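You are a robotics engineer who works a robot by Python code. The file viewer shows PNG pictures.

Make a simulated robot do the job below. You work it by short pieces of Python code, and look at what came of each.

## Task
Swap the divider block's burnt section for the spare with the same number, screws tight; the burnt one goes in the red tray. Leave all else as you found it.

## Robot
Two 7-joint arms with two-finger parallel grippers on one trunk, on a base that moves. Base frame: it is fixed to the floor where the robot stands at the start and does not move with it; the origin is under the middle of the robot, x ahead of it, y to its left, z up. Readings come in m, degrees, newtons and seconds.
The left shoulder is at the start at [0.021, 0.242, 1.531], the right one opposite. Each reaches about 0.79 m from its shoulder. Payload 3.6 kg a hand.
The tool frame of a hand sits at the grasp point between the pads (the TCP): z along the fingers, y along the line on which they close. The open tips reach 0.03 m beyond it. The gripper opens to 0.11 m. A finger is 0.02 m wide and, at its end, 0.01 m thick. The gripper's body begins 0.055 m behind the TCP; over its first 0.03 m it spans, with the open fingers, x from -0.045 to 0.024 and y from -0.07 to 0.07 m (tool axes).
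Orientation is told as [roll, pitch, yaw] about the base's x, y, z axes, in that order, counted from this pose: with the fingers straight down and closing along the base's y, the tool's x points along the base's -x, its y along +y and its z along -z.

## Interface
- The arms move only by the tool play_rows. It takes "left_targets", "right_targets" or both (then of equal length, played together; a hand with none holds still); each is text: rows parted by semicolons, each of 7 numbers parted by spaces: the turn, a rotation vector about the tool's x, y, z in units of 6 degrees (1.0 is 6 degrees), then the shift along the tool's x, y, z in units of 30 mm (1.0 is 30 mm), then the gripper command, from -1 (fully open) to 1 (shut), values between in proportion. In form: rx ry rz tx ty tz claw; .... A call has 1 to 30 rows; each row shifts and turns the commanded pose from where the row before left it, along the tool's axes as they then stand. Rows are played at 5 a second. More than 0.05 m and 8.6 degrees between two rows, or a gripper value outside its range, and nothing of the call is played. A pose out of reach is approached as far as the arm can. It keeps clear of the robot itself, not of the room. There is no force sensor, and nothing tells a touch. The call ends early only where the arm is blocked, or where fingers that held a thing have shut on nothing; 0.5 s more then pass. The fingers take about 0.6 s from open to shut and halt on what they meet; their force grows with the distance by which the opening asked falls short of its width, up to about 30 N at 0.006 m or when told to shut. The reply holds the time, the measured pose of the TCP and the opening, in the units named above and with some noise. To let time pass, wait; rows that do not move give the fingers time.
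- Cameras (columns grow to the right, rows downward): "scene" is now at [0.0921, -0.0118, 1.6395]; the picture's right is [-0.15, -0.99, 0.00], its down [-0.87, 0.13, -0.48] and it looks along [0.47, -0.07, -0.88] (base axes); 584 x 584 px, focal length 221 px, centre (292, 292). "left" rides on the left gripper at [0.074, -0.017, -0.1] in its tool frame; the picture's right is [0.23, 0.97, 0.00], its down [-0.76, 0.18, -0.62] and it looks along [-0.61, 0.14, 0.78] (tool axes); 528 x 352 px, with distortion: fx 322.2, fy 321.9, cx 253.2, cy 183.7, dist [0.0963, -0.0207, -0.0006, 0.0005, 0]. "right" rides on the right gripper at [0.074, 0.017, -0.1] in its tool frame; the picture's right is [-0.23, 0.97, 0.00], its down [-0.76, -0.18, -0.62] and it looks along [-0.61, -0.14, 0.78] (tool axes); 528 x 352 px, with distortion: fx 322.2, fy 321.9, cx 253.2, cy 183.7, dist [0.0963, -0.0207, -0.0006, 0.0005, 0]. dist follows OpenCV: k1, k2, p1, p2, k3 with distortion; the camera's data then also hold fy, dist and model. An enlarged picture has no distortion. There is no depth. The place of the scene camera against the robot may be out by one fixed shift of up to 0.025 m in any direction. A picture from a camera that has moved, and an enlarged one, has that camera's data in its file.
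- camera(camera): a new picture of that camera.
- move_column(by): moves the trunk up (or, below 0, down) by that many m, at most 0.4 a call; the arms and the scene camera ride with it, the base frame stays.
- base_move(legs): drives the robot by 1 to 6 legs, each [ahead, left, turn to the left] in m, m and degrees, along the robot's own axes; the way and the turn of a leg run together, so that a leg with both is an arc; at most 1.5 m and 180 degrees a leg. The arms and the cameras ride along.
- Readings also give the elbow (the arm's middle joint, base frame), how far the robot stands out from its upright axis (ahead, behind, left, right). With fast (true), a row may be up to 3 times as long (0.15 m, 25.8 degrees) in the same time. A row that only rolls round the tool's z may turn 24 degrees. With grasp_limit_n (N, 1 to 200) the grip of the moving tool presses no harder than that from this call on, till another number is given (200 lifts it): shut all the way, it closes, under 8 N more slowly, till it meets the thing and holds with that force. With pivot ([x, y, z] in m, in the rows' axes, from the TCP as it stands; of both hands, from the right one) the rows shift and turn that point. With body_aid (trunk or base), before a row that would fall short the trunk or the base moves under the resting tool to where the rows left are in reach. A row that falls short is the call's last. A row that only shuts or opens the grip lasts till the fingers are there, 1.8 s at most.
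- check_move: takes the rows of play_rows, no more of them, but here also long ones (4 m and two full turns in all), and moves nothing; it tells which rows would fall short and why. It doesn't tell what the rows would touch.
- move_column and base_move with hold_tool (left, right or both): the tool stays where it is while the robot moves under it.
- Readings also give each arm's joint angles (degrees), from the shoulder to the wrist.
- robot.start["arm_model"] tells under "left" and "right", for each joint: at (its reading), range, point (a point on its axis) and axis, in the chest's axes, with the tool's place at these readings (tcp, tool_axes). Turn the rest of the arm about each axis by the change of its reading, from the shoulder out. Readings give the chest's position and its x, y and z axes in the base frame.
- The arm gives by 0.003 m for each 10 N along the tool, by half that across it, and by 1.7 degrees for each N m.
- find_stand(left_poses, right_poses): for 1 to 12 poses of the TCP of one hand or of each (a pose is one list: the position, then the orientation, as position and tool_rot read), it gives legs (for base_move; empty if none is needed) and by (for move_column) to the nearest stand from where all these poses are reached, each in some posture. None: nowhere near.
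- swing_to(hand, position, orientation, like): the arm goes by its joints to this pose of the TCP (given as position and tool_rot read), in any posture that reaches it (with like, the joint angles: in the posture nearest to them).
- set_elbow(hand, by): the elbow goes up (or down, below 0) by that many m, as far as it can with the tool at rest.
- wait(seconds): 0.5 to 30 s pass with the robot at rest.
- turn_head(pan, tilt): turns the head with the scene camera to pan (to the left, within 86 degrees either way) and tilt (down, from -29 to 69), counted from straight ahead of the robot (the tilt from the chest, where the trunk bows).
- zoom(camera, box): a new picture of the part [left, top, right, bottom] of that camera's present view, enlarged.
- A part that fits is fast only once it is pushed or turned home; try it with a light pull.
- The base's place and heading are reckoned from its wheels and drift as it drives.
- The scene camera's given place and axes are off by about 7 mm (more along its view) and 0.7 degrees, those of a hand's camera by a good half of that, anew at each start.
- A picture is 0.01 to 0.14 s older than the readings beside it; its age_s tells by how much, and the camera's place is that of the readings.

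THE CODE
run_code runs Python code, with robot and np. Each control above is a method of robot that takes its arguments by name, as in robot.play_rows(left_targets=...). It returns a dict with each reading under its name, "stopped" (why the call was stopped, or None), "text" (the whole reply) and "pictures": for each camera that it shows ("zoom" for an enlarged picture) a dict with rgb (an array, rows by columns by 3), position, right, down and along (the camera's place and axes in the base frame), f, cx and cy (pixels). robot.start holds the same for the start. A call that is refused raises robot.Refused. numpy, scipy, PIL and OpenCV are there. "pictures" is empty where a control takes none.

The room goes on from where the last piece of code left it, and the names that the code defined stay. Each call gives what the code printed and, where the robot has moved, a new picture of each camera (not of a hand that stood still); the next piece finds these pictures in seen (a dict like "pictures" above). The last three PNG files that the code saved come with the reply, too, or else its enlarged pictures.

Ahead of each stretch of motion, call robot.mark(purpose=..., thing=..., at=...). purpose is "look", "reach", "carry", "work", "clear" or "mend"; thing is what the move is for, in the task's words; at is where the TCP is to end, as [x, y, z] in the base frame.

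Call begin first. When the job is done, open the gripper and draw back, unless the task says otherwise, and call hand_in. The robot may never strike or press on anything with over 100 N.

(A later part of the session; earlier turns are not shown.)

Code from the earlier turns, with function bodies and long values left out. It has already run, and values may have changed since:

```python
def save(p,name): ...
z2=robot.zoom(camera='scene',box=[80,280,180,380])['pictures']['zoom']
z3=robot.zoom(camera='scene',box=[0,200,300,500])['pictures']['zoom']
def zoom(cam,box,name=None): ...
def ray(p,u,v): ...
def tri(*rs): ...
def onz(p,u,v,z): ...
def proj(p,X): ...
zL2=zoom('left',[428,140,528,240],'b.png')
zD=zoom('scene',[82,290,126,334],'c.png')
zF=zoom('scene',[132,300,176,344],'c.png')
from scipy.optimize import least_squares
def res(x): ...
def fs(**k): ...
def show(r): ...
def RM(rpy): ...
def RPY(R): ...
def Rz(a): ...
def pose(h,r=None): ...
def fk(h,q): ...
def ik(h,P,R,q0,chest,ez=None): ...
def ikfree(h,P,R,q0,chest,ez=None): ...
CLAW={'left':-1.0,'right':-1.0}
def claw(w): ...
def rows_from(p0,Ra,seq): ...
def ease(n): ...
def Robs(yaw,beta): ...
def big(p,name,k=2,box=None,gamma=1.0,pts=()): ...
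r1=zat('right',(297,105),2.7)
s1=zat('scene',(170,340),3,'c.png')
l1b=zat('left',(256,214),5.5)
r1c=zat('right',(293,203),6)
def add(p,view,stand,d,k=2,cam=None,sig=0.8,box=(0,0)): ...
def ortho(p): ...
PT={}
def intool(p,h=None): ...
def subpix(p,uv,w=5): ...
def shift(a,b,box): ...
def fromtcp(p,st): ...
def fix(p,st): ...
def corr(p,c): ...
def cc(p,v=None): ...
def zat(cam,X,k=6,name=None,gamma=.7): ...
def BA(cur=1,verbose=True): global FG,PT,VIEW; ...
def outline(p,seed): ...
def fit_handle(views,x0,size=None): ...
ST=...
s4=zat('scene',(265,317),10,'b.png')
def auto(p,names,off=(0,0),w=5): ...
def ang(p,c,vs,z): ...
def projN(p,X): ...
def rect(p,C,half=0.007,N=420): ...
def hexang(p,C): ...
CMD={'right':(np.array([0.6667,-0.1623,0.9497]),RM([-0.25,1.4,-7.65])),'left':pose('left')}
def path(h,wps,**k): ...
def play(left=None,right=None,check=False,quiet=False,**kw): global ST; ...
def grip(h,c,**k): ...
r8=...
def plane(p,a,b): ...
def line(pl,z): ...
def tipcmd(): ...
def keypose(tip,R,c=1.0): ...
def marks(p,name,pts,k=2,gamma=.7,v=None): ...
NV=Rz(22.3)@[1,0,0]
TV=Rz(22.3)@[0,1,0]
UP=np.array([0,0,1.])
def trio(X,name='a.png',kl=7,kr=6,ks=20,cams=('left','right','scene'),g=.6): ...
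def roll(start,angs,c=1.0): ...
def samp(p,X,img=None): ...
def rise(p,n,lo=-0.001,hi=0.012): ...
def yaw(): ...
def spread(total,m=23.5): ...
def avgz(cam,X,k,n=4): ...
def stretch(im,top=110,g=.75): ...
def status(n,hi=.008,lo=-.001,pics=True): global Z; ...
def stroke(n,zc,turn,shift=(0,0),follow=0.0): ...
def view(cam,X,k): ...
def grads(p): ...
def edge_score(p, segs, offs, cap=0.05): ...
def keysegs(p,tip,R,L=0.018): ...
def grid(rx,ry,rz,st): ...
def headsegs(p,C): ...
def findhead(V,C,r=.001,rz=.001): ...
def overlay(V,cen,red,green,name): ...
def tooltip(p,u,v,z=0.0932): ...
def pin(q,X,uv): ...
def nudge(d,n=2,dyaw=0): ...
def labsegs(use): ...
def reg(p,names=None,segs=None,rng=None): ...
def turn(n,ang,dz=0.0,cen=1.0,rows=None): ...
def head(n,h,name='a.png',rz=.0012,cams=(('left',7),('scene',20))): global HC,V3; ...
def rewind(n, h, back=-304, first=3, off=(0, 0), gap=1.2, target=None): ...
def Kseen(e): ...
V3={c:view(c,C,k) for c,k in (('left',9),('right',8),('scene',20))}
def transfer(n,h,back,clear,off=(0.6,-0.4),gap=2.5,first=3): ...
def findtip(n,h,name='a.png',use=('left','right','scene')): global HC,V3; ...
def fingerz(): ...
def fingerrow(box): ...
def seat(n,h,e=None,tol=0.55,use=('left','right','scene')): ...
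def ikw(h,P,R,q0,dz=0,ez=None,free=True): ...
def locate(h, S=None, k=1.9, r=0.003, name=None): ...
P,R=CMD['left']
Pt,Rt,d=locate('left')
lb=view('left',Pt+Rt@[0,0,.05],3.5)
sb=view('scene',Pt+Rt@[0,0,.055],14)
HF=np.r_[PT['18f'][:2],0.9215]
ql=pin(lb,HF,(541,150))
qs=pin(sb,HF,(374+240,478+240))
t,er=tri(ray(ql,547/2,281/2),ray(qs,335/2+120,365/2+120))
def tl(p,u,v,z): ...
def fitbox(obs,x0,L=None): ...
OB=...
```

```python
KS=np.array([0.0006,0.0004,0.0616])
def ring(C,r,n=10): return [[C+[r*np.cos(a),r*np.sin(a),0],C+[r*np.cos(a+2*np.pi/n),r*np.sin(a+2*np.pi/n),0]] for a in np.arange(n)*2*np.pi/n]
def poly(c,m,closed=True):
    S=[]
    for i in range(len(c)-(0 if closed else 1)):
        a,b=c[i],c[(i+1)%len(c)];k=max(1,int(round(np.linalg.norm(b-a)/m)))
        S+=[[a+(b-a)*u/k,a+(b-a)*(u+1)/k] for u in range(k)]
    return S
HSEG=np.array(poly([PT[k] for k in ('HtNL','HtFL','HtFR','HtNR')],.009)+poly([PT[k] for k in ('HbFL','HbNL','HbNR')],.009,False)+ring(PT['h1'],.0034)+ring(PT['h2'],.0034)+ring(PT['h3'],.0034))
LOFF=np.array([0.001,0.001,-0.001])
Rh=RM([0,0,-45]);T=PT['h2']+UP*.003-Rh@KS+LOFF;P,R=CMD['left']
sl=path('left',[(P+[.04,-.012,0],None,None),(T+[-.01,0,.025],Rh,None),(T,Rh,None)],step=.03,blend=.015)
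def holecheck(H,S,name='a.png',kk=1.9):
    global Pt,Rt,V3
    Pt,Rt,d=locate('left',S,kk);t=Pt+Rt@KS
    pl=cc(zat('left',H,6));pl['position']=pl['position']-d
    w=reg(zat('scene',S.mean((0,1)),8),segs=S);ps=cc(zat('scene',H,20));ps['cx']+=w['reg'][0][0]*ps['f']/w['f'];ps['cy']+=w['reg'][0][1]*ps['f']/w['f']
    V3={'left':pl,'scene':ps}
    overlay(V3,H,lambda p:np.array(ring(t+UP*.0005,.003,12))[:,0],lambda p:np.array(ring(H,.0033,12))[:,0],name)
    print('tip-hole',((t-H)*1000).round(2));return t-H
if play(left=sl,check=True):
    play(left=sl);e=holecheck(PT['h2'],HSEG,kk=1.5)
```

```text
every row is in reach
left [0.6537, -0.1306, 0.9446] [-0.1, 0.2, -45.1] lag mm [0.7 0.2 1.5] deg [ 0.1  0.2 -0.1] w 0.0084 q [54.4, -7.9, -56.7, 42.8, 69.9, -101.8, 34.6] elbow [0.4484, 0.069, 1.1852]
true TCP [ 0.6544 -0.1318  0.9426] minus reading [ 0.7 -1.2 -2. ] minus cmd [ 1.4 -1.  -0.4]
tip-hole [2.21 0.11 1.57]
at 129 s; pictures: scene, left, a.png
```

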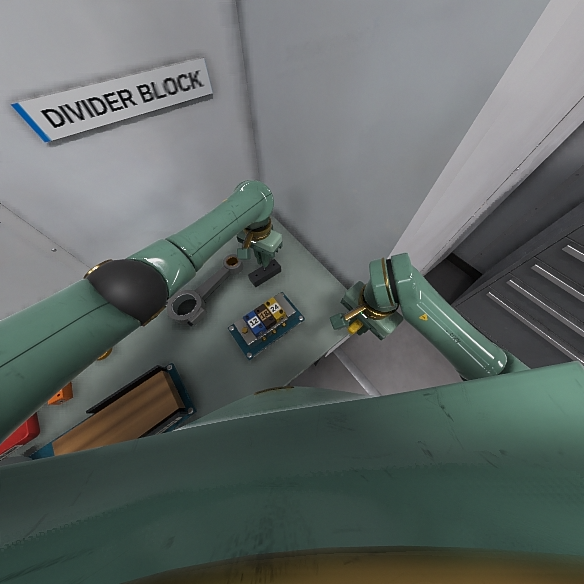

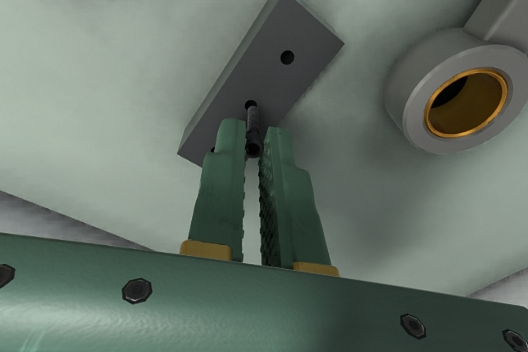

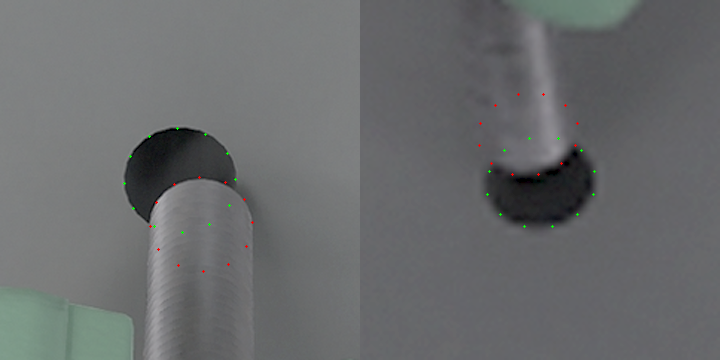

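```python
def lmove(d,c=None,us=(1,1),quiet=True):
    P,R=CMD['left'];c=CLAW['left'] if c is None else c;return play(left=[(P+np.array(d)*u,R,c) for u in us],quiet=quiet)
def align(H,S,e,kk,tol=.00045):
    for i in range(4):
        if np.linalg.norm(e[:2])<tol and e[2]<.002: return e
        if np.linalg.norm(e[:2])>.005: return None
        lmove(np.r_[-e[:2],.001-e[2] if e[2]>.0017 else 0]);e=holecheck(H,S,kk=kk)
    return e if np.linalg.norm(e[:2])<tol else None
e=align(PT['h2'],HSEG,e,1.5)
if e is not None:
    lmove(np.r_[-e[:2]*.7,-e[2]-.004],us=(.3,.65,1));e=holecheck(PT['h2'],HSEG,'b.png',kk=1.5)
```

```text
true TCP [ 0.6518 -0.1319  0.943 ] minus reading [ 0.8  0.2 -1.1] minus cmd [ 1.  -1.1 -0.1]
tip-hole [-0.38  0.04  1.92]
true TCP [ 0.652 -0.133  0.937] minus reading [ 0.7 -0.3 -1.6] minus cmd [ 0.9 -2.1 -0.1]
tip-hole [-0.3  -0.97 -4.05]
at 130 s; pictures: scene, left, a.png, b.png
```

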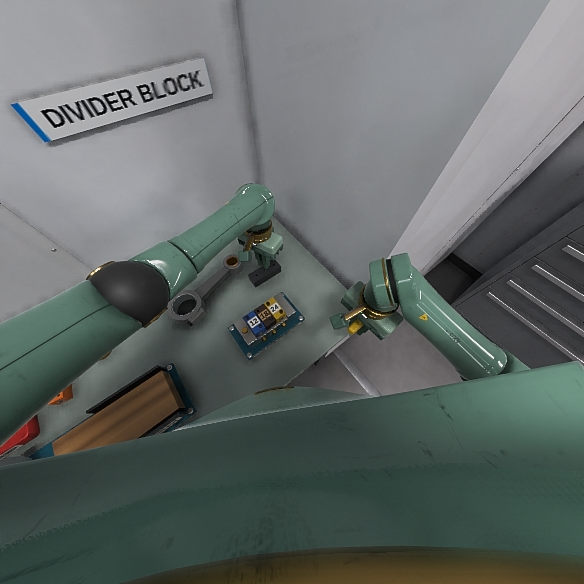

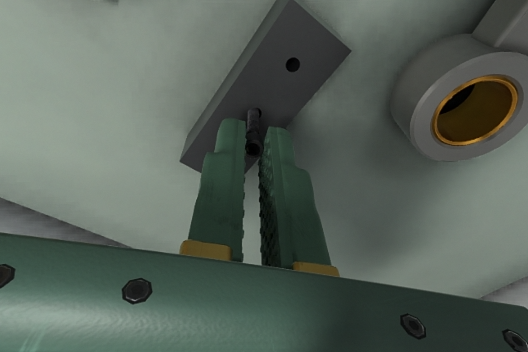

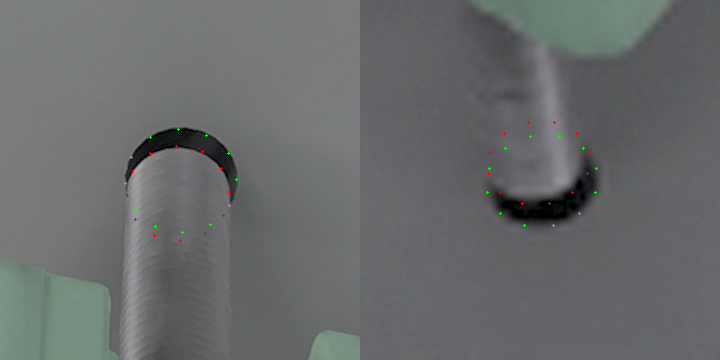

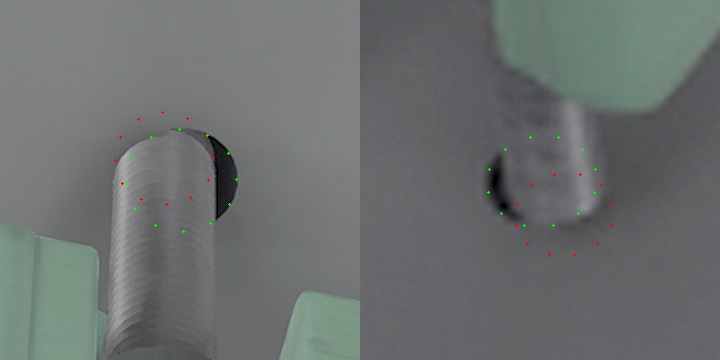

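```python
def headpix(name=None):
    z=zoom('left',[213,112,293,165]);z['cam']='left'
    if name: big(z,name,1,gamma=.5)
    return z
hp0=headpix()
P,R=CMD['left'];P=P-np.r_[e[:2],0]
play(left=[(P-UP*z,R,1.) for z in (.002,.007,.012,.015)],quiet=True);e=holecheck(PT['h2'],HSEG,kk=1.5);hp1=headpix('b.png');print(shift(hp0,hp1,(215,200,330,310)))
```

```text
true TCP [ 0.6514 -0.1316  0.9217] minus reading [ 0.6 -0.2 -0.5] minus cmd [ 0.1 -1.7 -0.5]
tip-hole [ -0.93   0.39 -19.37]
[ 0.0282 -0.2949]
at 131 s; pictures: scene, left, a.png, b.png
```

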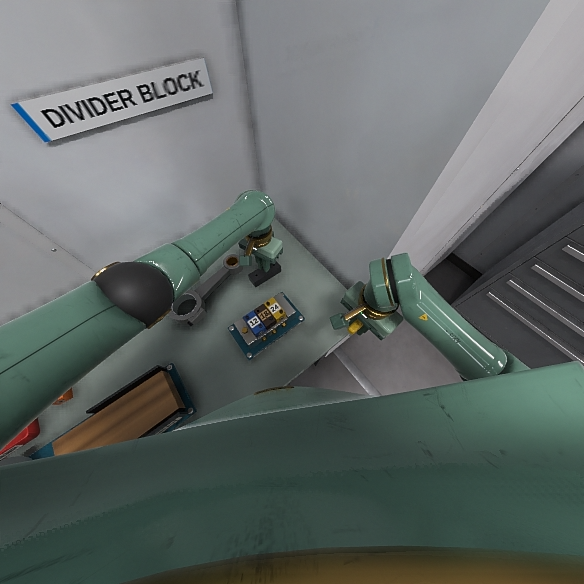

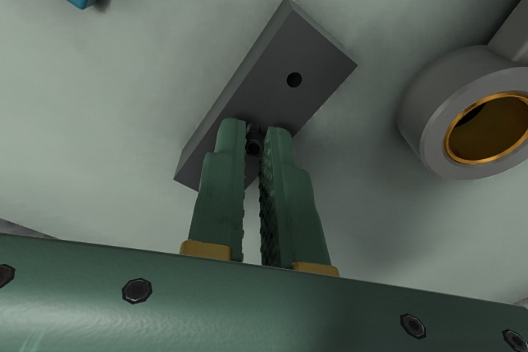

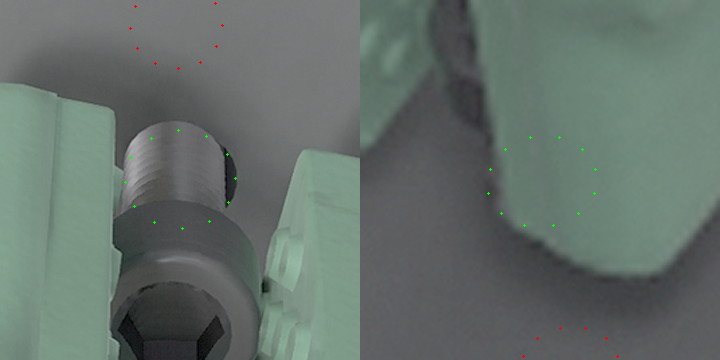

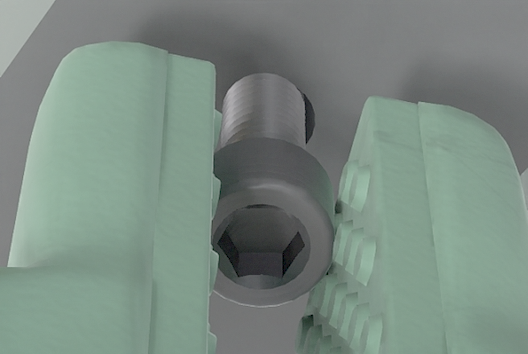

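```python
lmove([.0007,-.0002,-.004],us=(.6,1));e=holecheck(PT['h2'],HSEG,kk=1.5);hp1=headpix();print(shift(hp0,hp1,(215,200,330,310)))
robot.mark(purpose='clear',thing='far screw of the burnt section',at=CMD['left'][0].tolist())
grip('left',claw(.024))
Pt,Rt,d=locate('left',HSEG,1.5);hp2=headpix();save(np.hstack([big(hp1,None,1,gamma=.5),big(hp2,None,1,gamma=.5)]),'a.png')
```

```text
true TCP [ 0.6522 -0.1311  0.9186] minus reading [1.4 0.3 0.2] minus cmd [ 0.1 -0.9  0.4]
tip-hole [ -0.14   0.85 -22.48]
[ 0.058  -0.4058]
left [0.6506, -0.1315, 0.9186] [0.0, 0.3, -45.1] lag mm [-1.5 -1.4  0.5] deg [ 0.2  0.2 -0.1] w 0.0237 q [53.9, -9.7, -57.6, 36.9, 67.2, -95.6, 30.2] elbow [0.4444, 0.0575, 1.185]
true TCP [ 0.6519 -0.1311  0.918 ] minus reading [ 1.3  0.4 -0.6] minus cmd [-0.1 -1.  -0.1]
at 133 s; pictures: scene, left, a.png
```

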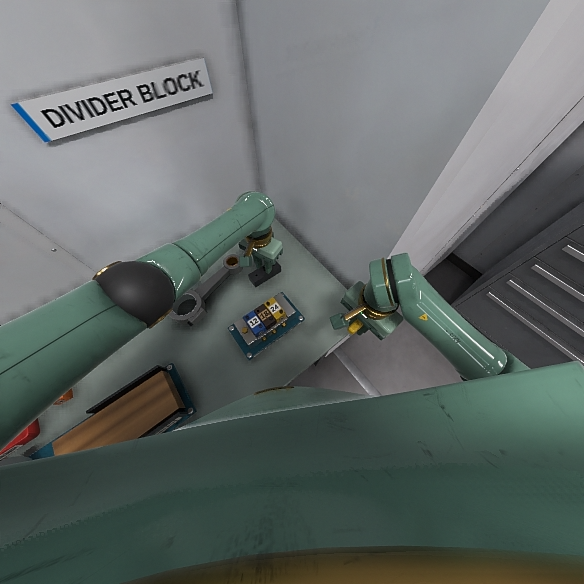

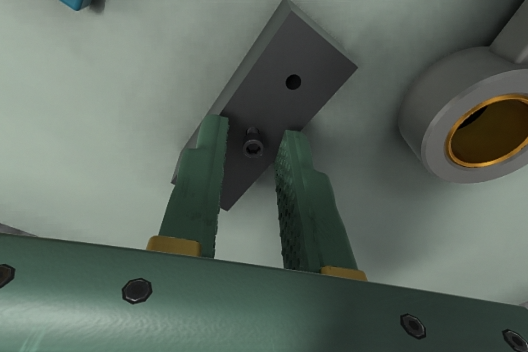

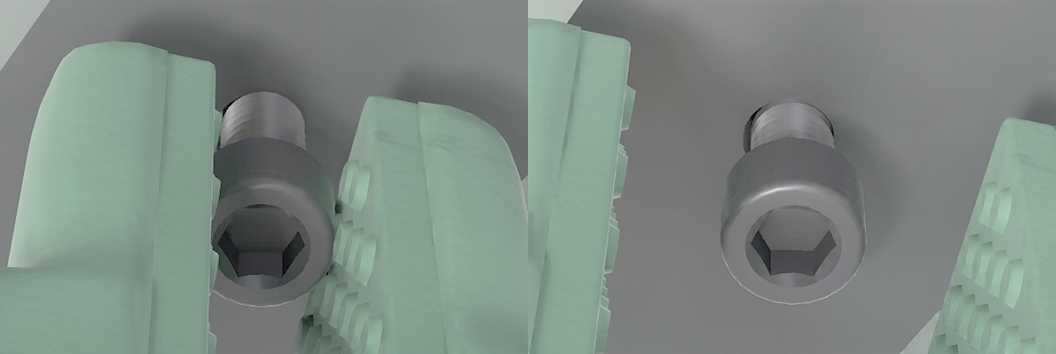

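```python
Gn=np.r_[PT['18n'][:2],0.954];P,R=CMD['left']
robot.mark(purpose='reach',thing='near screw of the burnt section',at=Gn.tolist())
LOFF=np.array([.0018,.0007,0])
sl=path('left',[(P+UP*.03,None,None),([0.58,-0.123,0.985],None,None),(Gn+LOFF+[.02,0,.028],None,None),(Gn+LOFF+UP*.012,None,None)],step=.035,blend=.012)
if play(left=sl,check=True):
    play(left=sl);Pt,Rt,d=locate('left')
    if np.linalg.norm((Gn-Pt)[:2])<.004:
        lmove(Gn-Pt-UP*.0004,us=(.3,.75,1));Pt,Rt,d=locate('left');print('head top in tool',Rt.T@(PT['18n']+UP*.0042-Pt)*1000);hp=headpix('a.png')
```

```text
every row is in reach
left [0.4705, -0.1155, 0.9665] [-0.1, 0.1, -45.0] lag mm [-3.3 -2.   0.5] deg [-0.   0.1  0. ] w 0.0237 q [34.3, 7.4, -64.2, 99.7, 83.1, -134.3, 80.7] elbow [0.3856, 0.1568, 1.1035]
true TCP [ 0.4707 -0.1154  0.9671] minus reading [0.2 0.1 0.6] minus cmd [-3.  -1.9  1.1]
true TCP [ 0.4734 -0.1139  0.9525] minus reading [ 0.8 -0.   0.6] minus cmd [-1.7 -1.7  0. ]
head top in tool [ 0.7611 -1.071  21.0999]
at 136 s; pictures: scene, left, a.png
```

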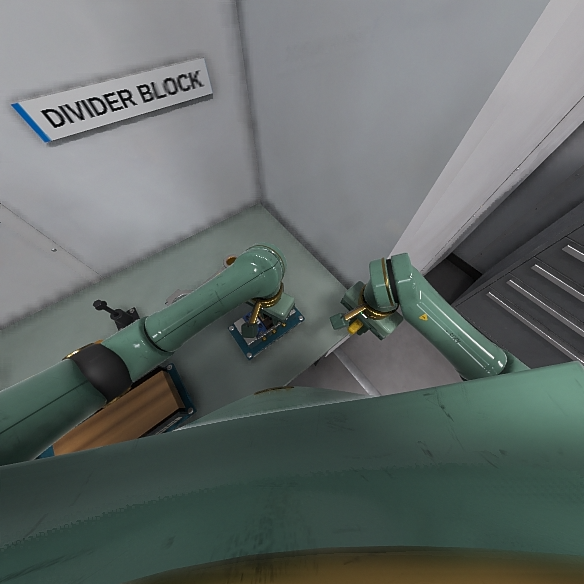

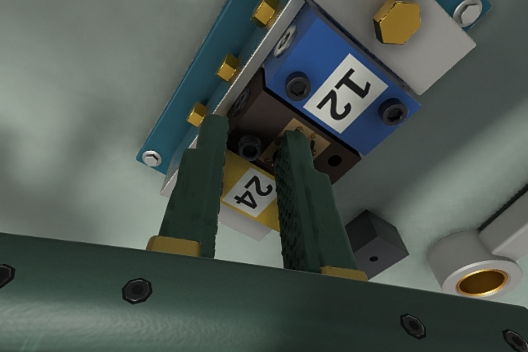

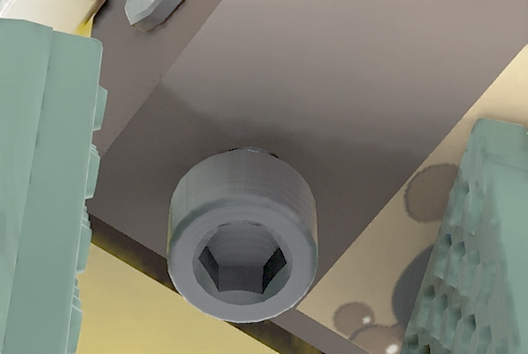

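```python
P,R=CMD['left'];P=P+[-.0009,-.0009,0]
play(left=[(P,R,claw(.017)),(P,R,1.)])
Pt,Rt,d=locate('left');ht=Rt.T@(PT['18n']+UP*.0042-Pt);print('head top in tool',ht*1000)
def screw_in_hand(zh):
    # head and tip of the held screw in the tool frame (tool frame flipped to z up for the edge models)
    z=zoom('left',[203,95,303,162]);z['cam']='left';q=intool(z);F=np.diag([1.,-1,-1]);q['position']=F@q['position'];q['Rc']=F@q['Rc'];q['cam']='x'
    C=np.array([0,0,-zh]);C=findhead({'l':q},C,r=.002,rz=0);t=C-[0,0,.0375];d=q['position']-t;a0=np.arctan2(d[1],d[0])
    S=[[t+[.003*np.cos(a),.003*np.sin(a),0],t+[.003*np.cos(a+.35),.003*np.sin(a+.35),0]] for a in a0+np.arange(-1.575,1.3,.35)]
    S+=[[t+[.003*np.cos(a),.003*np.sin(a),u],t+[.003*np.cos(a),.003*np.sin(a),u+.004]] for a in (a0+np.pi/2,a0-np.pi/2) for u in (0,.004)]
    o=grid(.0025,.0025,0,.00005);t=t+o[np.argmax(edge_score(q,np.array(S),o)-0.1*(o**2).sum(1)/1e-6)]-[0,0,.0005]
    print('head',F@C*1000,'tip',F@t*1000);return F@t
robot.mark(purpose='carry',thing='near screw of the burnt section',at=(PT['h1']+UP*.036).tolist())
P,R=CMD['left'];play(left=[(P+UP*z,R,1.) for z in (.002,.006,.014,.025,.036,.044,.047)])
KS=screw_in_hand(ht[2])
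if ST['left_grip_width']>.006:
    P,R=CMD['left'];T=PT['h1']+UP*.002-Rh@KS+[-.001,.001,0]
    sl=path('left',[(P+[.075,.004,0],None,None),(T+[-.01,0,.025],Rh,None),(T,Rh,None)],step=.03,blend=.015)
    if play(left=sl,check=True):
        play(left=sl);e=holecheck(PT['h1'],HSEG,kk=1.5)
```

```text
left [0.4723, -0.1142, 0.9532] [-0.2, 0.1, -45.0] lag mm [-1.8 -1.1  0.7] deg [-0.1  0.2  0. ] w 0.0088 q [33.3, 7.4, -64.1, 97.6, 79.5, -130.7, 76.8] elbow [0.3826, 0.1582, 1.0993]
true TCP [ 0.4725 -0.1142  0.953 ] minus reading [ 0.2 -0.  -0.2] minus cmd [-1.6 -1.1  0.5]
head top in tool [ 0.3553 -0.2966 21.6048]
left [0.4737, -0.114, 0.9998] [-0.2, 0.1, -45.0] lag mm [-0.4 -0.9  0.3] deg [-0.1  0.2  0. ] w 0.0088 q [38.5, 7.8, -64.4, 103.3, 93.4, -141.6, 89.4] elbow [0.4032, 0.1544, 1.1176]
head [ 0.32    0.08   21.8048] tip [ 0.22    0.58   59.8048]
every row is in reach
left [0.6415, -0.1022, 0.9408] [-0.1, 0.2, -45.1] lag mm [ 2.2  0.6 -0.4] deg [ 0.1  0.2 -0.1] w 0.0088 q [48.5, -1.5, -53.1, 56.6, 69.9, -109.3, 39.4] elbow [0.4394, 0.1079, 1.1569]
true TCP [ 0.6417 -0.1033  0.9413] minus reading [ 0.2 -1.1  0.5] minus cmd [ 2.4 -0.5  0.1]
tip-hole [1.18 0.52 2.08]
at 140 s; pictures: scene, left, a.png
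```

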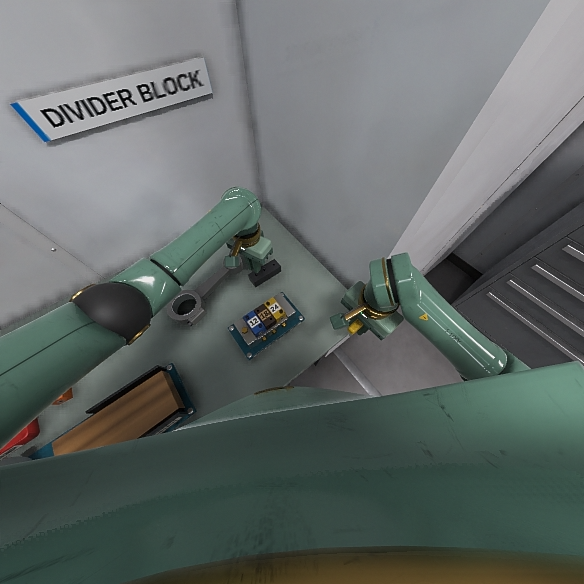

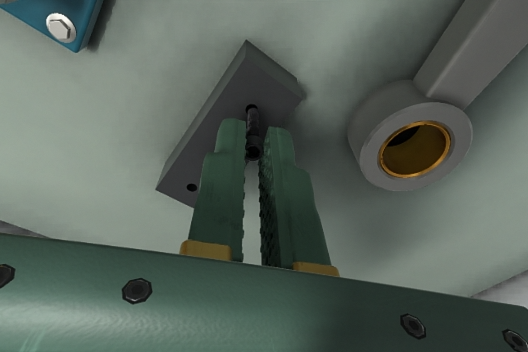

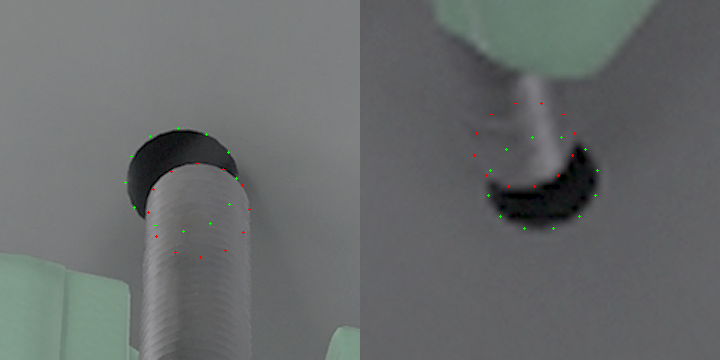

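```python
def insert(H,S,e,kk,depth,tol=.0007):
    global hp0,hp1
    e=align(H,S,e,kk,tol)
    if e is None: return None
    hp0=headpix();lmove(np.r_[-e[:2]*.7,-e[2]-.004],us=(.3,.65,1));e=holecheck(H,S,kk=kk);hp1=headpix();s=shift(hp0,hp1,(215,200,330,330));print('slip px',s)
    if e[2]>-.002 or np.abs(s).max()>3: return None
    P,R=CMD['left'];P=P-np.r_[e[:2]*.6,0];dd=depth+e[2]
    play(left=[(P-UP*dd*u,R,1.) for u in (.12,.4,.7,.9,1)],quiet=True);e=holecheck(H,S,kk=kk);hp1=headpix();s=shift(hp0,hp1,(215,200,330,330));print('slip px',s)
    return e
e=insert(PT['h1'],HSEG,e,1.5,.0232)
if e is not None and e[2]<-.02:
    robot.mark(purpose='clear',thing='near screw of the burnt section',at=CMD['left'][0].tolist());grip('left',claw(.024));hp=headpix('b.png')
```

```text
true TCP [ 0.6403 -0.104   0.9402] minus reading [ 2.3 -0.4 -0.3] minus cmd [ 2.3 -0.7  0.1]
tip-hole [-0.1  -0.26  1.  ]
true TCP [ 0.6392 -0.1043  0.9351] minus reading [ 1.3 -0.9 -1.5] minus cmd [ 1.  -1.2 -0. ]
tip-hole [-1.07 -0.37 -4.1 ]
slip px [-0.0188 -0.2023]
true TCP [ 0.6394 -0.1043  0.9173] minus reading [ 0.5 -0.2 -0.2] minus cmd [ 0.6 -1.4  1.2]
tip-hole [ -0.79  -0.3  -21.94]
slip px [-0.0546 -0.3562]
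left [0.6385, -0.1044, 0.9177] [0.1, 0.1, -44.9] lag mm [-0.3 -1.5  1.7] deg [0.1 0.  0.1] w 0.0238 q [47.8, -2.7, -54.4, 52.2, 66.6, -103.5, 35.8] elbow [0.4356, 0.0995, 1.1509]
at 145 s; pictures: scene, left, a.png, b.png
```

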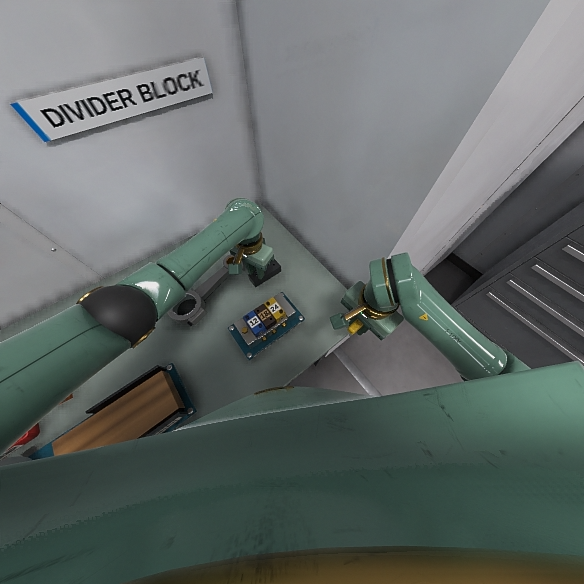

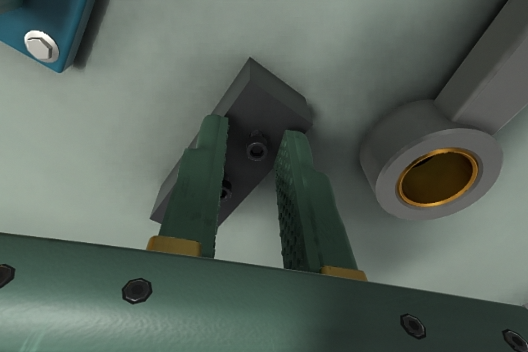

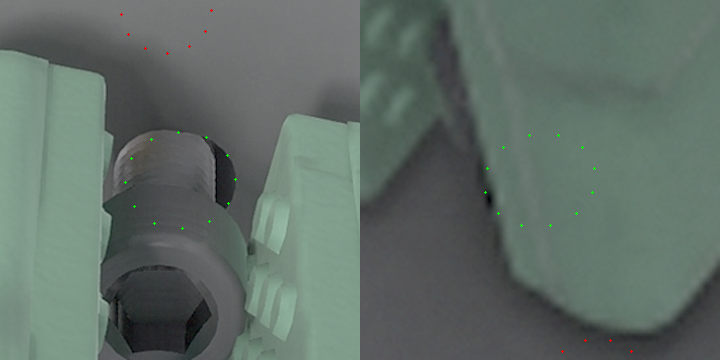

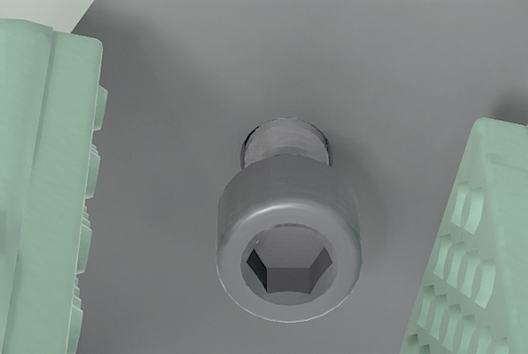

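```python
def nt(X): X=np.asarray(X)-SC;return (np.array([X@NV,X@TV,X[2]])*1000).round(1)
SC=np.r_[(PT['18n']+PT['18f'])[:2]/2,0.9215]
o,d=ray(cc(r1,'r1'),645/2,175/2);X,er=tri((o-[.0023,0,0],d),ray(cc(s4,'s4'),447/2,1031/2));print('rail corner',nt(X),er)
X,er=tri(ray(cc(r8,'r8'),146/2,116/2),ray(cc(s4,'s4'),1034/2,619/2),ray(dict(cc(l1b,'l1'),position=cc(l1b,'l1')['position']-[.0023,0,0]),229/2,384/2));print('rail corner R',nt(X),er)
Rs=RM([0,0,-67.8]);Gs=np.r_[SC[:2],0.936];P,R=CMD['left']
robot.mark(purpose='reach',thing='burnt section',at=Gs.tolist())
LOFF=np.array([.0025,.0015,0])
sl=path('left',[(P+UP*.03,None,None),([0.58,-0.102,0.98],RM([0,0,-56]),claw(.05)),(Gs+LOFF+[.02,0,.043],Rs,claw(.078)),(Gs+LOFF+UP*.027,Rs,claw(.078))],step=.035,blend=.012)
if play(left=sl,check=True):
    play(left=sl);Pt,Rt,d=locate('left');print(nt(Pt));lc=view('left',SC,1.9);big(lc,'a.png',2,gamma=.6)
```

```text
rail corner [-31.4  46.1 -36.6] [0.00011972416117666236, 0.00011972416117665132]
rail corner R [-36.  -45.9 -24.3] [0.0002770965112866389, 0.00010865391934648985, 0.00018414743870546902]
every row is in reach
left [0.4904, -0.1015, 0.9637] [-0.2, -0.2, -67.9] lag mm [ 0.4 -2.7  0.7] deg [-0.3  0.1 -0.1] w 0.0779 q [34.3, 8.9, -61.4, 98.2, 82.1, -132.4, 52.7] elbow [0.388, 0.1647, 1.1034]
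true TCP [ 0.4906 -0.1021  0.9638] minus reading [ 0.2 -0.6  0.1] minus cmd [ 0.6 -3.2  0.8]
[ 2.2 -2.8 42.3]
at 147 s; pictures: scene, left, a.png
```

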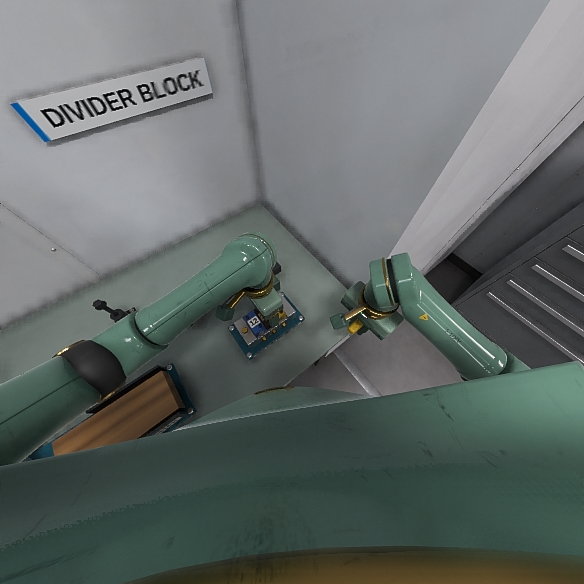

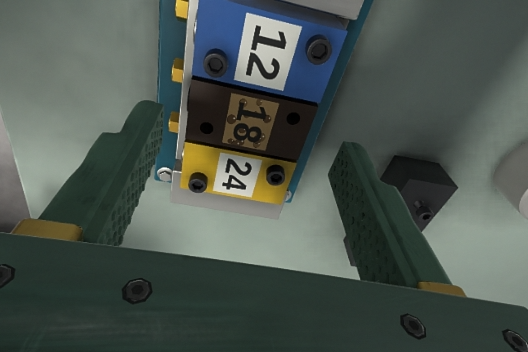

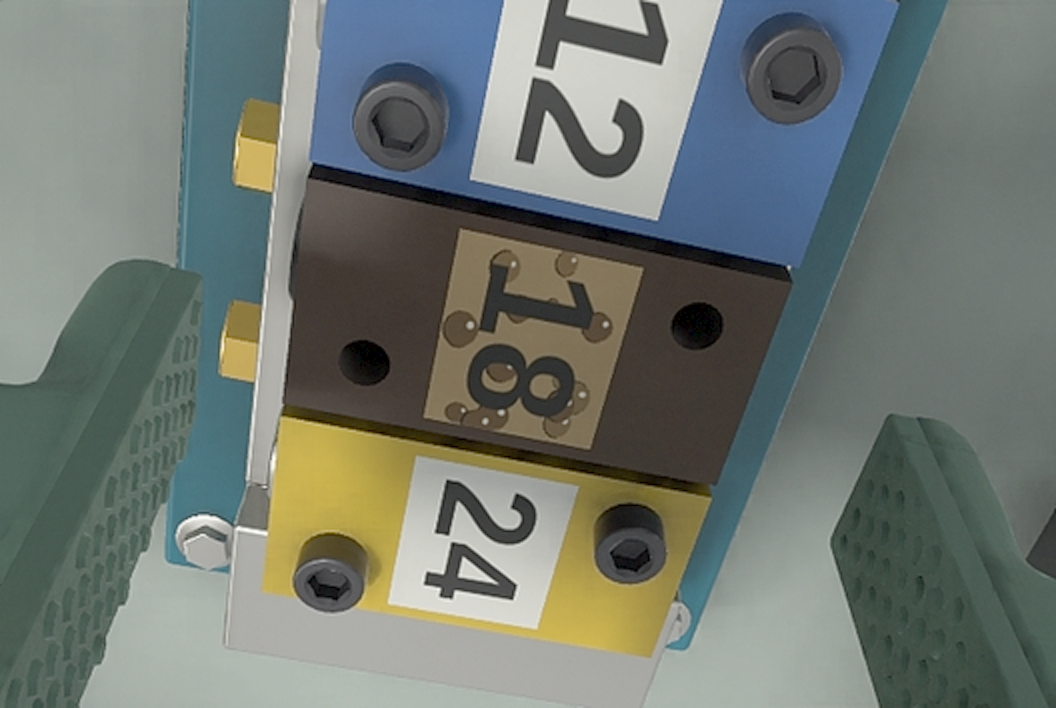

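```python
P,R=CMD['left'];d=Gs-Pt
play(left=[(P+np.r_[d[:2]*a,d[2]*b],R,claw(.074)) for a,b in ((.7,.2),(1,.6),(1,.9),(1,1))]);Pt,Rt,d=locate('left');print('tcp',nt(Pt))
if np.abs(nt(Pt)[:2]).max()<2.5:
    P,R=CMD['left'];P=P-NV*nt(Pt)[0]*1e-3
    play(left=[(P,R,claw(.066)),(P,R,1.)]);Pt,Rt,d=locate('left');print('tcp',nt(Pt));SEAT=(Pt.copy(),Rt.copy(),CMD['left']);ld=view('left',SC,1.9)
    robot.mark(purpose='carry',thing='burnt section',at=[0.385,0.53,0.897])
    play(left=[(P+UP*z,R,1.) for z in (.002,.006,.013,.023,.034,.044,.05)])
z2['cam']='scene';q=cc(z2,'s0')
def height(q,top,bot,zb=.8495):
    B=onz(q,*bot,zb);o,d=ray(q,*top);s=((B-o)[:2]@d[:2])/(d[:2]@d[:2]);return o+d*s
print('tray rim',height(q,(349,385),(370,400)))
print([onz(q,u,v,.872) for u,v in ((306,253),(76,362),(105,518),(351,390))])
q=cc(s1);print('crosshead',height(q,(214,405),(248,418),.86),[onz(q,u,v,.93) for u,v in ((165,347),(205,365),(85,420))])
print('post',height(q,(337,80),(368,127)),'can',height(cc(dict(z3,cam='scene'),'s0'),(122,287),(162,300)))
```

```text
left [0.4866, -0.0975, 0.9369] [-0.2, -0.1, -67.9] lag mm [-0.3 -0.4  1.7] deg [-0.2  0.1 -0.1] w 0.0738 q [32.1, 9.3, -62.1, 95.5, 75.9, -126.1, 47.0] elbow [0.3752, 0.1683, 1.0984]
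true TCP [ 0.4871 -0.0982  0.9363] minus reading [ 0.5 -0.7 -0.6] minus cmd [ 0.2 -1.1  1.1]
tcp [ 0.4  2.1 14.8]
left [0.4861, -0.0976, 0.9364] [-0.2, -0.1, -67.9] lag mm [-0.4 -0.4  1.2] deg [-0.2  0.1 -0.1] w 0.0575 q [32.1, 9.4, -62.1, 95.8, 76.0, -126.4, 47.3] elbow [0.3779, 0.1691, 1.0981]
true TCP [ 0.4864 -0.0981  0.9368] minus reading [ 0.3 -0.5  0.4] minus cmd [-0.2 -0.9  1.6]
tcp [-0.2  2.5 15.3]
left [0.4858, -0.095, 0.9873] [-0.2, 0.1, -68.0] lag mm [-0.7  2.2  2.1] deg [ 0.   0.2 -0.2] w 0.0575 q [35.9, 9.9, -61.5, 102.5, 89.3, -138.9, 59.8] elbow [0.3946, 0.1716, 1.1066]
tray rim [0.3709 0.4511 0.8735]
[array([0.4595, 0.4913, 0.872 ]), array([0.4101, 0.611 , 0.872 ]), array([0.3156, 0.5722, 0.872 ]), array([0.3683, 0.4504, 0.872 ])]
crosshead [0.2579 0.3882 0.9262] [array([0.322 , 0.4434, 0.93  ]), array([0.2975, 0.4007, 0.93  ]), array([0.2623, 0.5058, 0.93  ])]
post [0.6081 0.2829 0.9568] can [0.3825 0.6507 0.9292]
at 151 s; pictures: scene, left, 874_zoom.png, 876_zoom.png, 878_zoom.png
```

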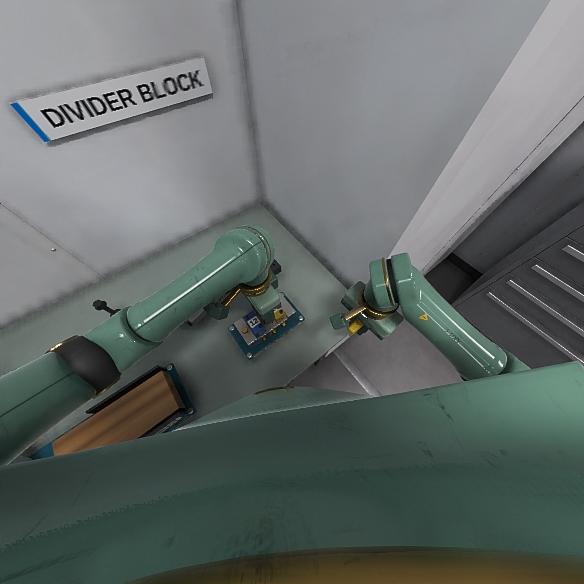

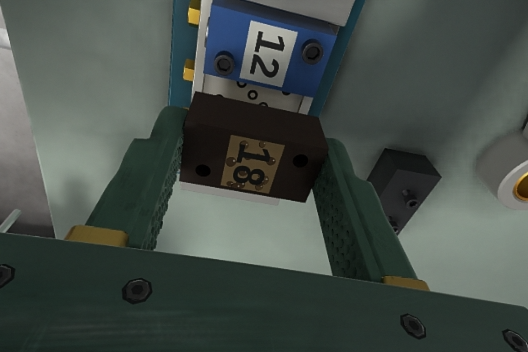

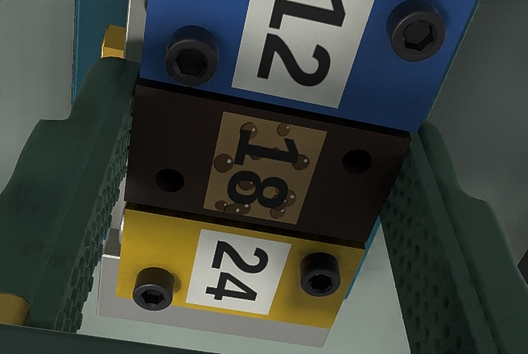

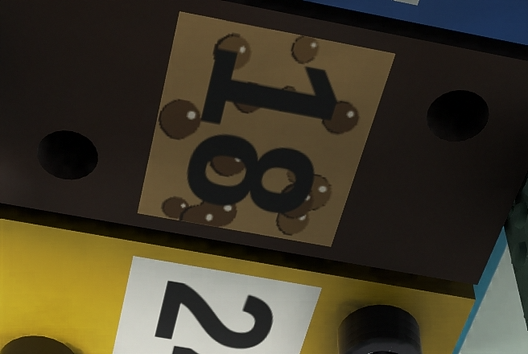

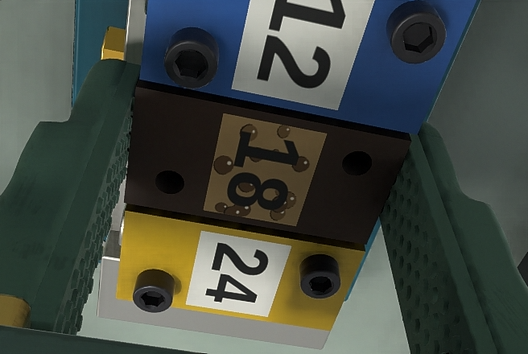

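```python
TR=np.array([0.386,0.531,0.0]);Rtr=RM([0,0,-20])
sl=path('left',[([0.495,0.0,1.012],RM([0,0,-60]),None),([0.495,0.2,1.012],RM([0,0,-45]),None),([0.45,0.40,1.0],RM([0,0,-30]),None),(TR+UP*.96,Rtr,None)],step=.042,blend=.04)
if play(left=sl,check=True):
    play(left=sl);sp=zat('scene',SC,12,'a.png',.7);lt=zat('left',(264,176),1.0,'b.png')
```

```text
every row is in reach
left [0.3853, 0.5293, 0.9634] [0.2, 0.1, -20.1] lag mm [-0.7 -1.7  3.4] deg [ 0.2  0.  -0.1] w 0.0575 q [-47.2, 54.3, 39.0, 92.3, 92.8, -90.6, -7.1] elbow [0.1242, 0.4357, 1.233]
at 156 s; pictures: scene, left, a.png, b.png
```

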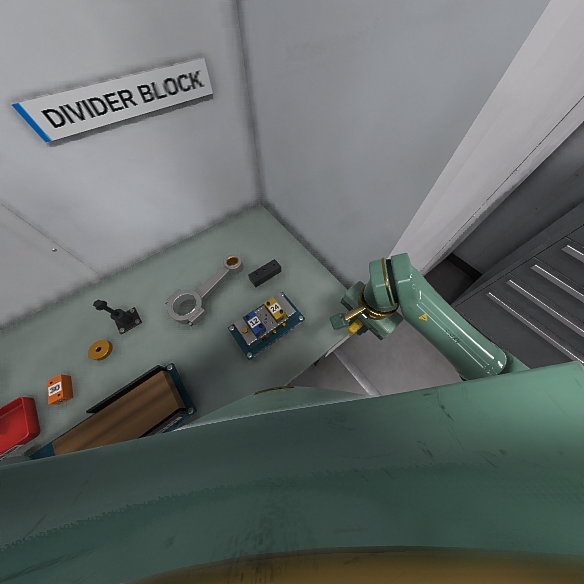

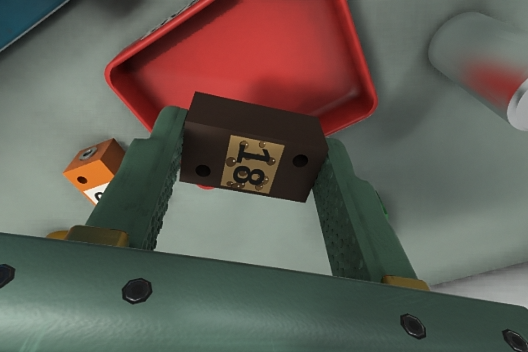

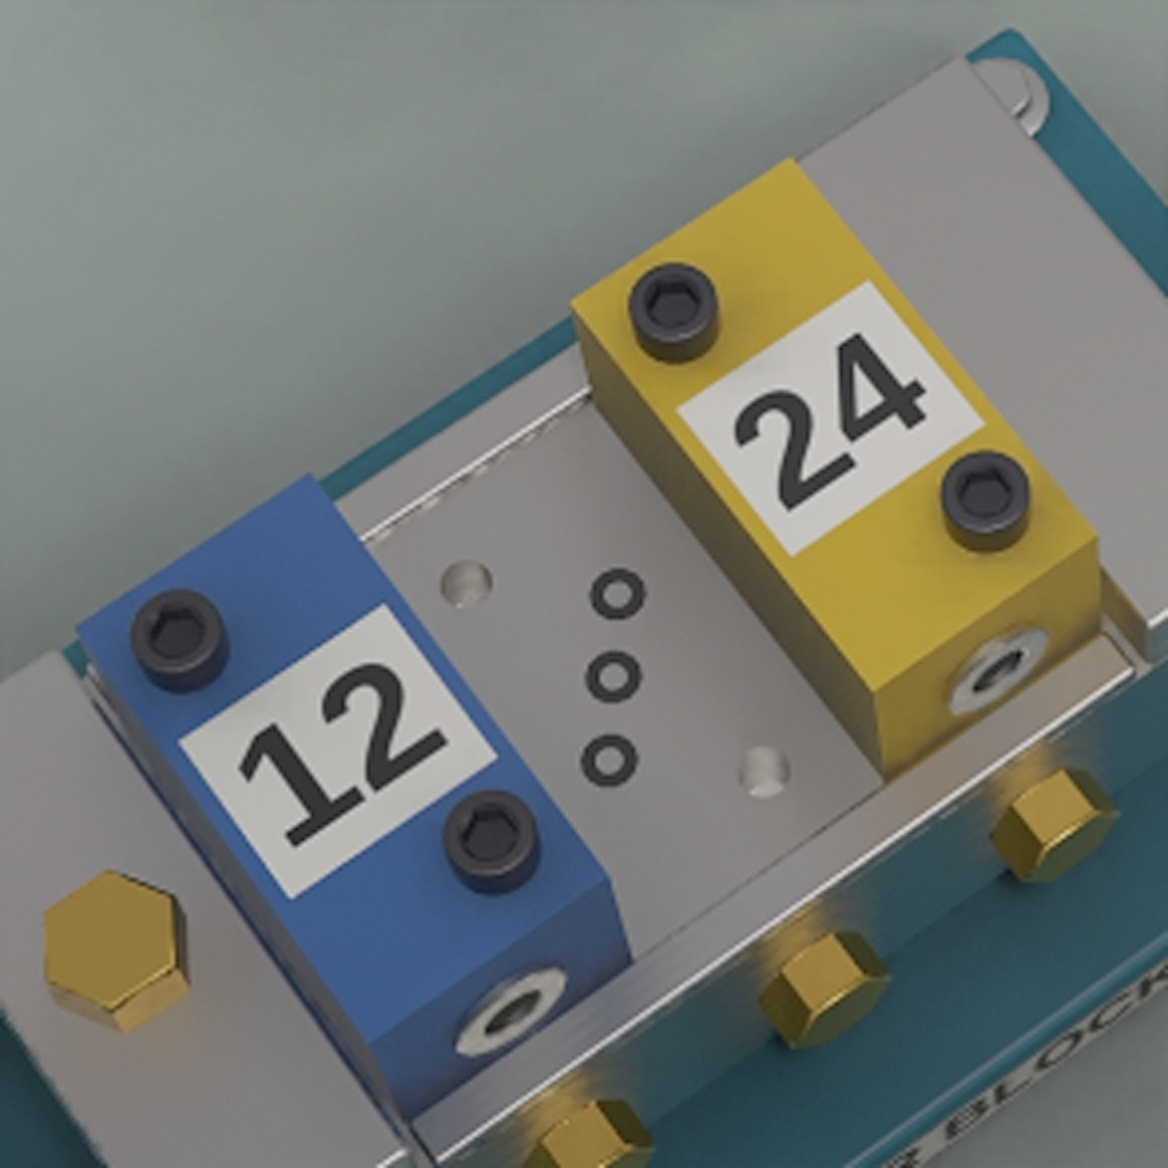

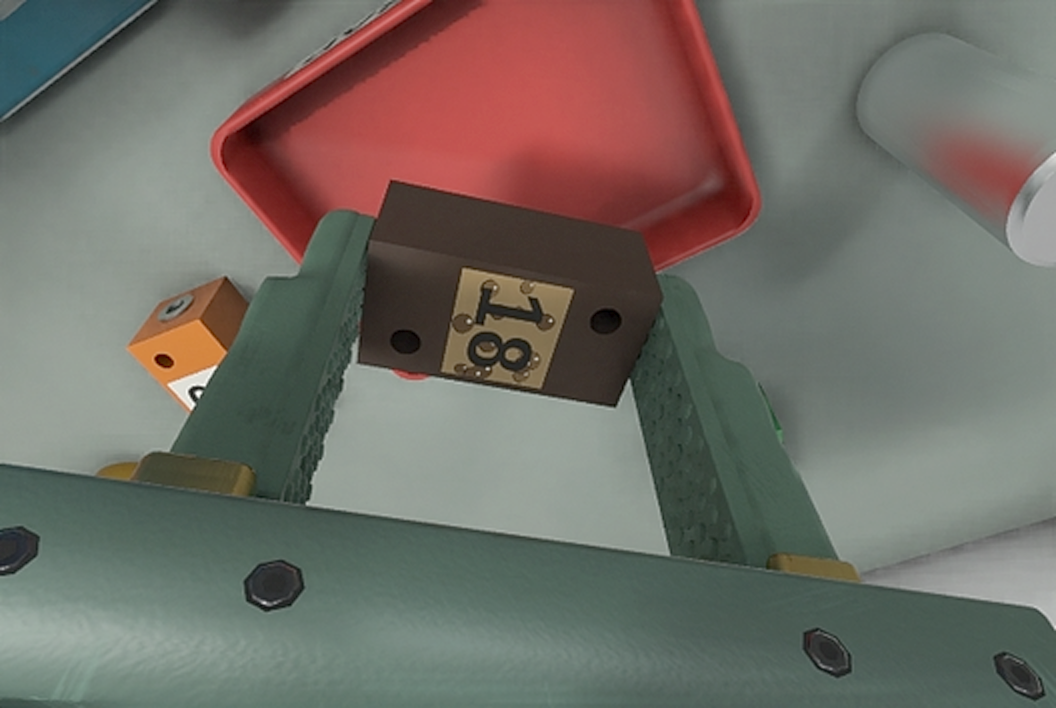

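```python
q=cc(lt);a,b=onz(q,207/2,149/2,.873),onz(q,766/2,220/2,.873);print(a,b,(a+b)/2)
print('orange corner',onz(q,128/2,347/2,.8775),np.array([OB[0],OB[1],0])+Rz(OB[2])@[-.029,-.015,0])
USE=['12','24'];spr=reg(sp)
for nme,u,v,z in (('rail far inner',480,465,.8972),('rail near inner',760,868,.8972),('tap far',466,584,.8935),('tap near',764,771,.8935),('12 edge',462,676,.9215),('24 edge',722,495,.9215)): print(nme,nt(onz(spr,u/2,v/2,z)))
def column(by,hold):
    global ST
    old={h:pose(h) for h in CMD};ST=robot.move_column(by=by,hold_tool=hold)
    print([l for l in ST['text'].split('\n') if not l.startswith(('trunk','stands','head','time','chest axes','robot x'))])
    for h in CMD:
        if hold not in (h,'both'): CMD[h]=(CMD[h][0]+pose(h)[0]-old[h][0],CMD[h][1])
if np.linalg.norm(((a+b)/2-pose('left')[0])[:2])<.008: column(-0.055,'right')
```

```text
[0.3666 0.4465 0.873 ] [0.4097 0.6068 0.873 ] [0.3882 0.5266 0.873 ]
orange corner [0.427  0.3945 0.8775] [0.4281 0.3966 0.    ]
rail far inner [ 29.5  -2.  -24.3]
rail near inner [-29.6   0.3 -24.3]
tap far [ 19.8   6.9 -28. ]
tap near [-19.3  -7.1 -28. ]
12 edge [-0.7 16.8  0. ]
24 edge [ -0.3 -17.4   0. ]
['left_position: [0.387, 0.5307, 0.9061]', 'left_tool_rot: [0.2, 0.1, -20.1]', 'left_grip_width: 0.0575', 'left_joint angles: [-53.0, 57.0, 39.9, 93.0, 94.3, -84.0, -8.5]', 'left_elbow: [0.1312, 0.4425, 1.1989]', 'right_position: [0.3901, -0.3078, 0.9665]', 'right_tool_rot: [0.1, -0.2, -64.5]', 'right_grip_width: 0.0174', 'right_joint angles: [10.6, 36.9, -33.2, 138.3, 150.9, 157.3, -134.3]', 'right_elbow: [0.2007, -0.5006, 1.0522]', 'chest position: [0.1705, -0.0777, 1.3045]']
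at 158 s; pictures: scene, left
```

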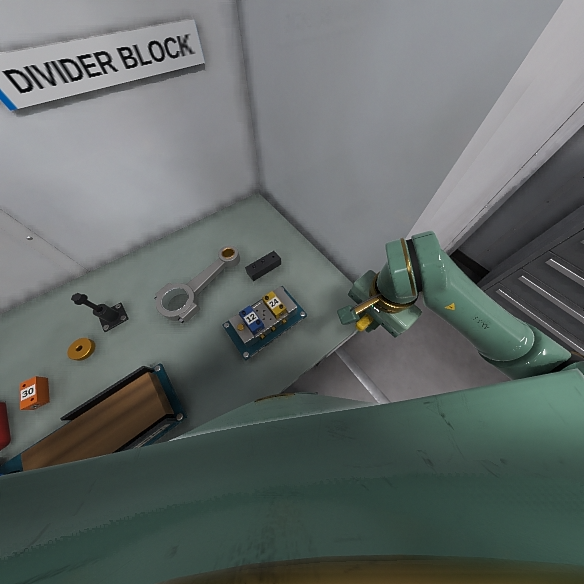

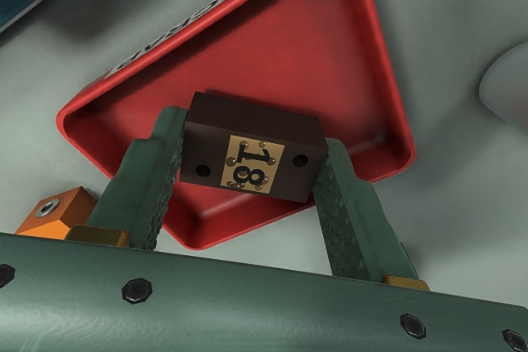

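```python
lmove([.001,-.002,-.011],us=(.45,.85,1),quiet=False)
robot.mark(purpose='clear',thing='burnt section',at=(CMD['left'][0]+UP*.04).tolist())
grip('left',claw(.07));lq=zat('left',(264,176),1.0);big(lq,'b.png',1)
Gg=np.array([0.5255,0.610,0.8925]);Rg=RM([0,0,-78.3]);P,R=CMD['left'];LOFF=P-pose('left')[0]
robot.mark(purpose='reach',thing='spare section 18',at=Gg.tolist())
sl=path('left',[(P+UP*.035,None,None),(Gg+LOFF+[-.02,-.012,.045],RM([0,0,-73]),claw(.08)),(Gg+LOFF+UP*.03,Rg,claw(.08))],step=.03,blend=.01)
if play(left=sl,check=True):
    play(left=sl);lg=zat('left',Gg-UP*.02,2,'a.png',.7)
```

```text
left [0.3883, 0.5275, 0.8979] [0.2, 0.1, -20.1] lag mm [-0.4 -2.9  6.2] deg [ 0.2  0.  -0.1] w 0.0575 q [-48.3, 54.9, 37.6, 92.1, 92.2, -86.1, -8.5] elbow [0.1319, 0.4349, 1.1864]
left [0.3894, 0.5262, 0.8942] [0.1, 0.1, -20.2] lag mm [ 0.7 -4.2  2.5] deg [ 0.1  0.1 -0.2] w 0.0699 q [-48.1, 54.9, 37.3, 91.8, 92.2, -85.8, -8.7] elbow [0.1303, 0.4361, 1.1866]
every row is in reach
left [0.5272, 0.613, 0.9224] [-0.2, 0.1, -78.5] lag mm [ 2.4 -1.2  2.4] deg [ 0.1  0.2 -0.2] w 0.0799 q [18.3, 63.9, -3.7, 42.7, 92.6, -95.8, -83.8] elbow [0.3103, 0.4355, 1.1797]
at 162 s; pictures: scene, left, b.png, a.png
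```

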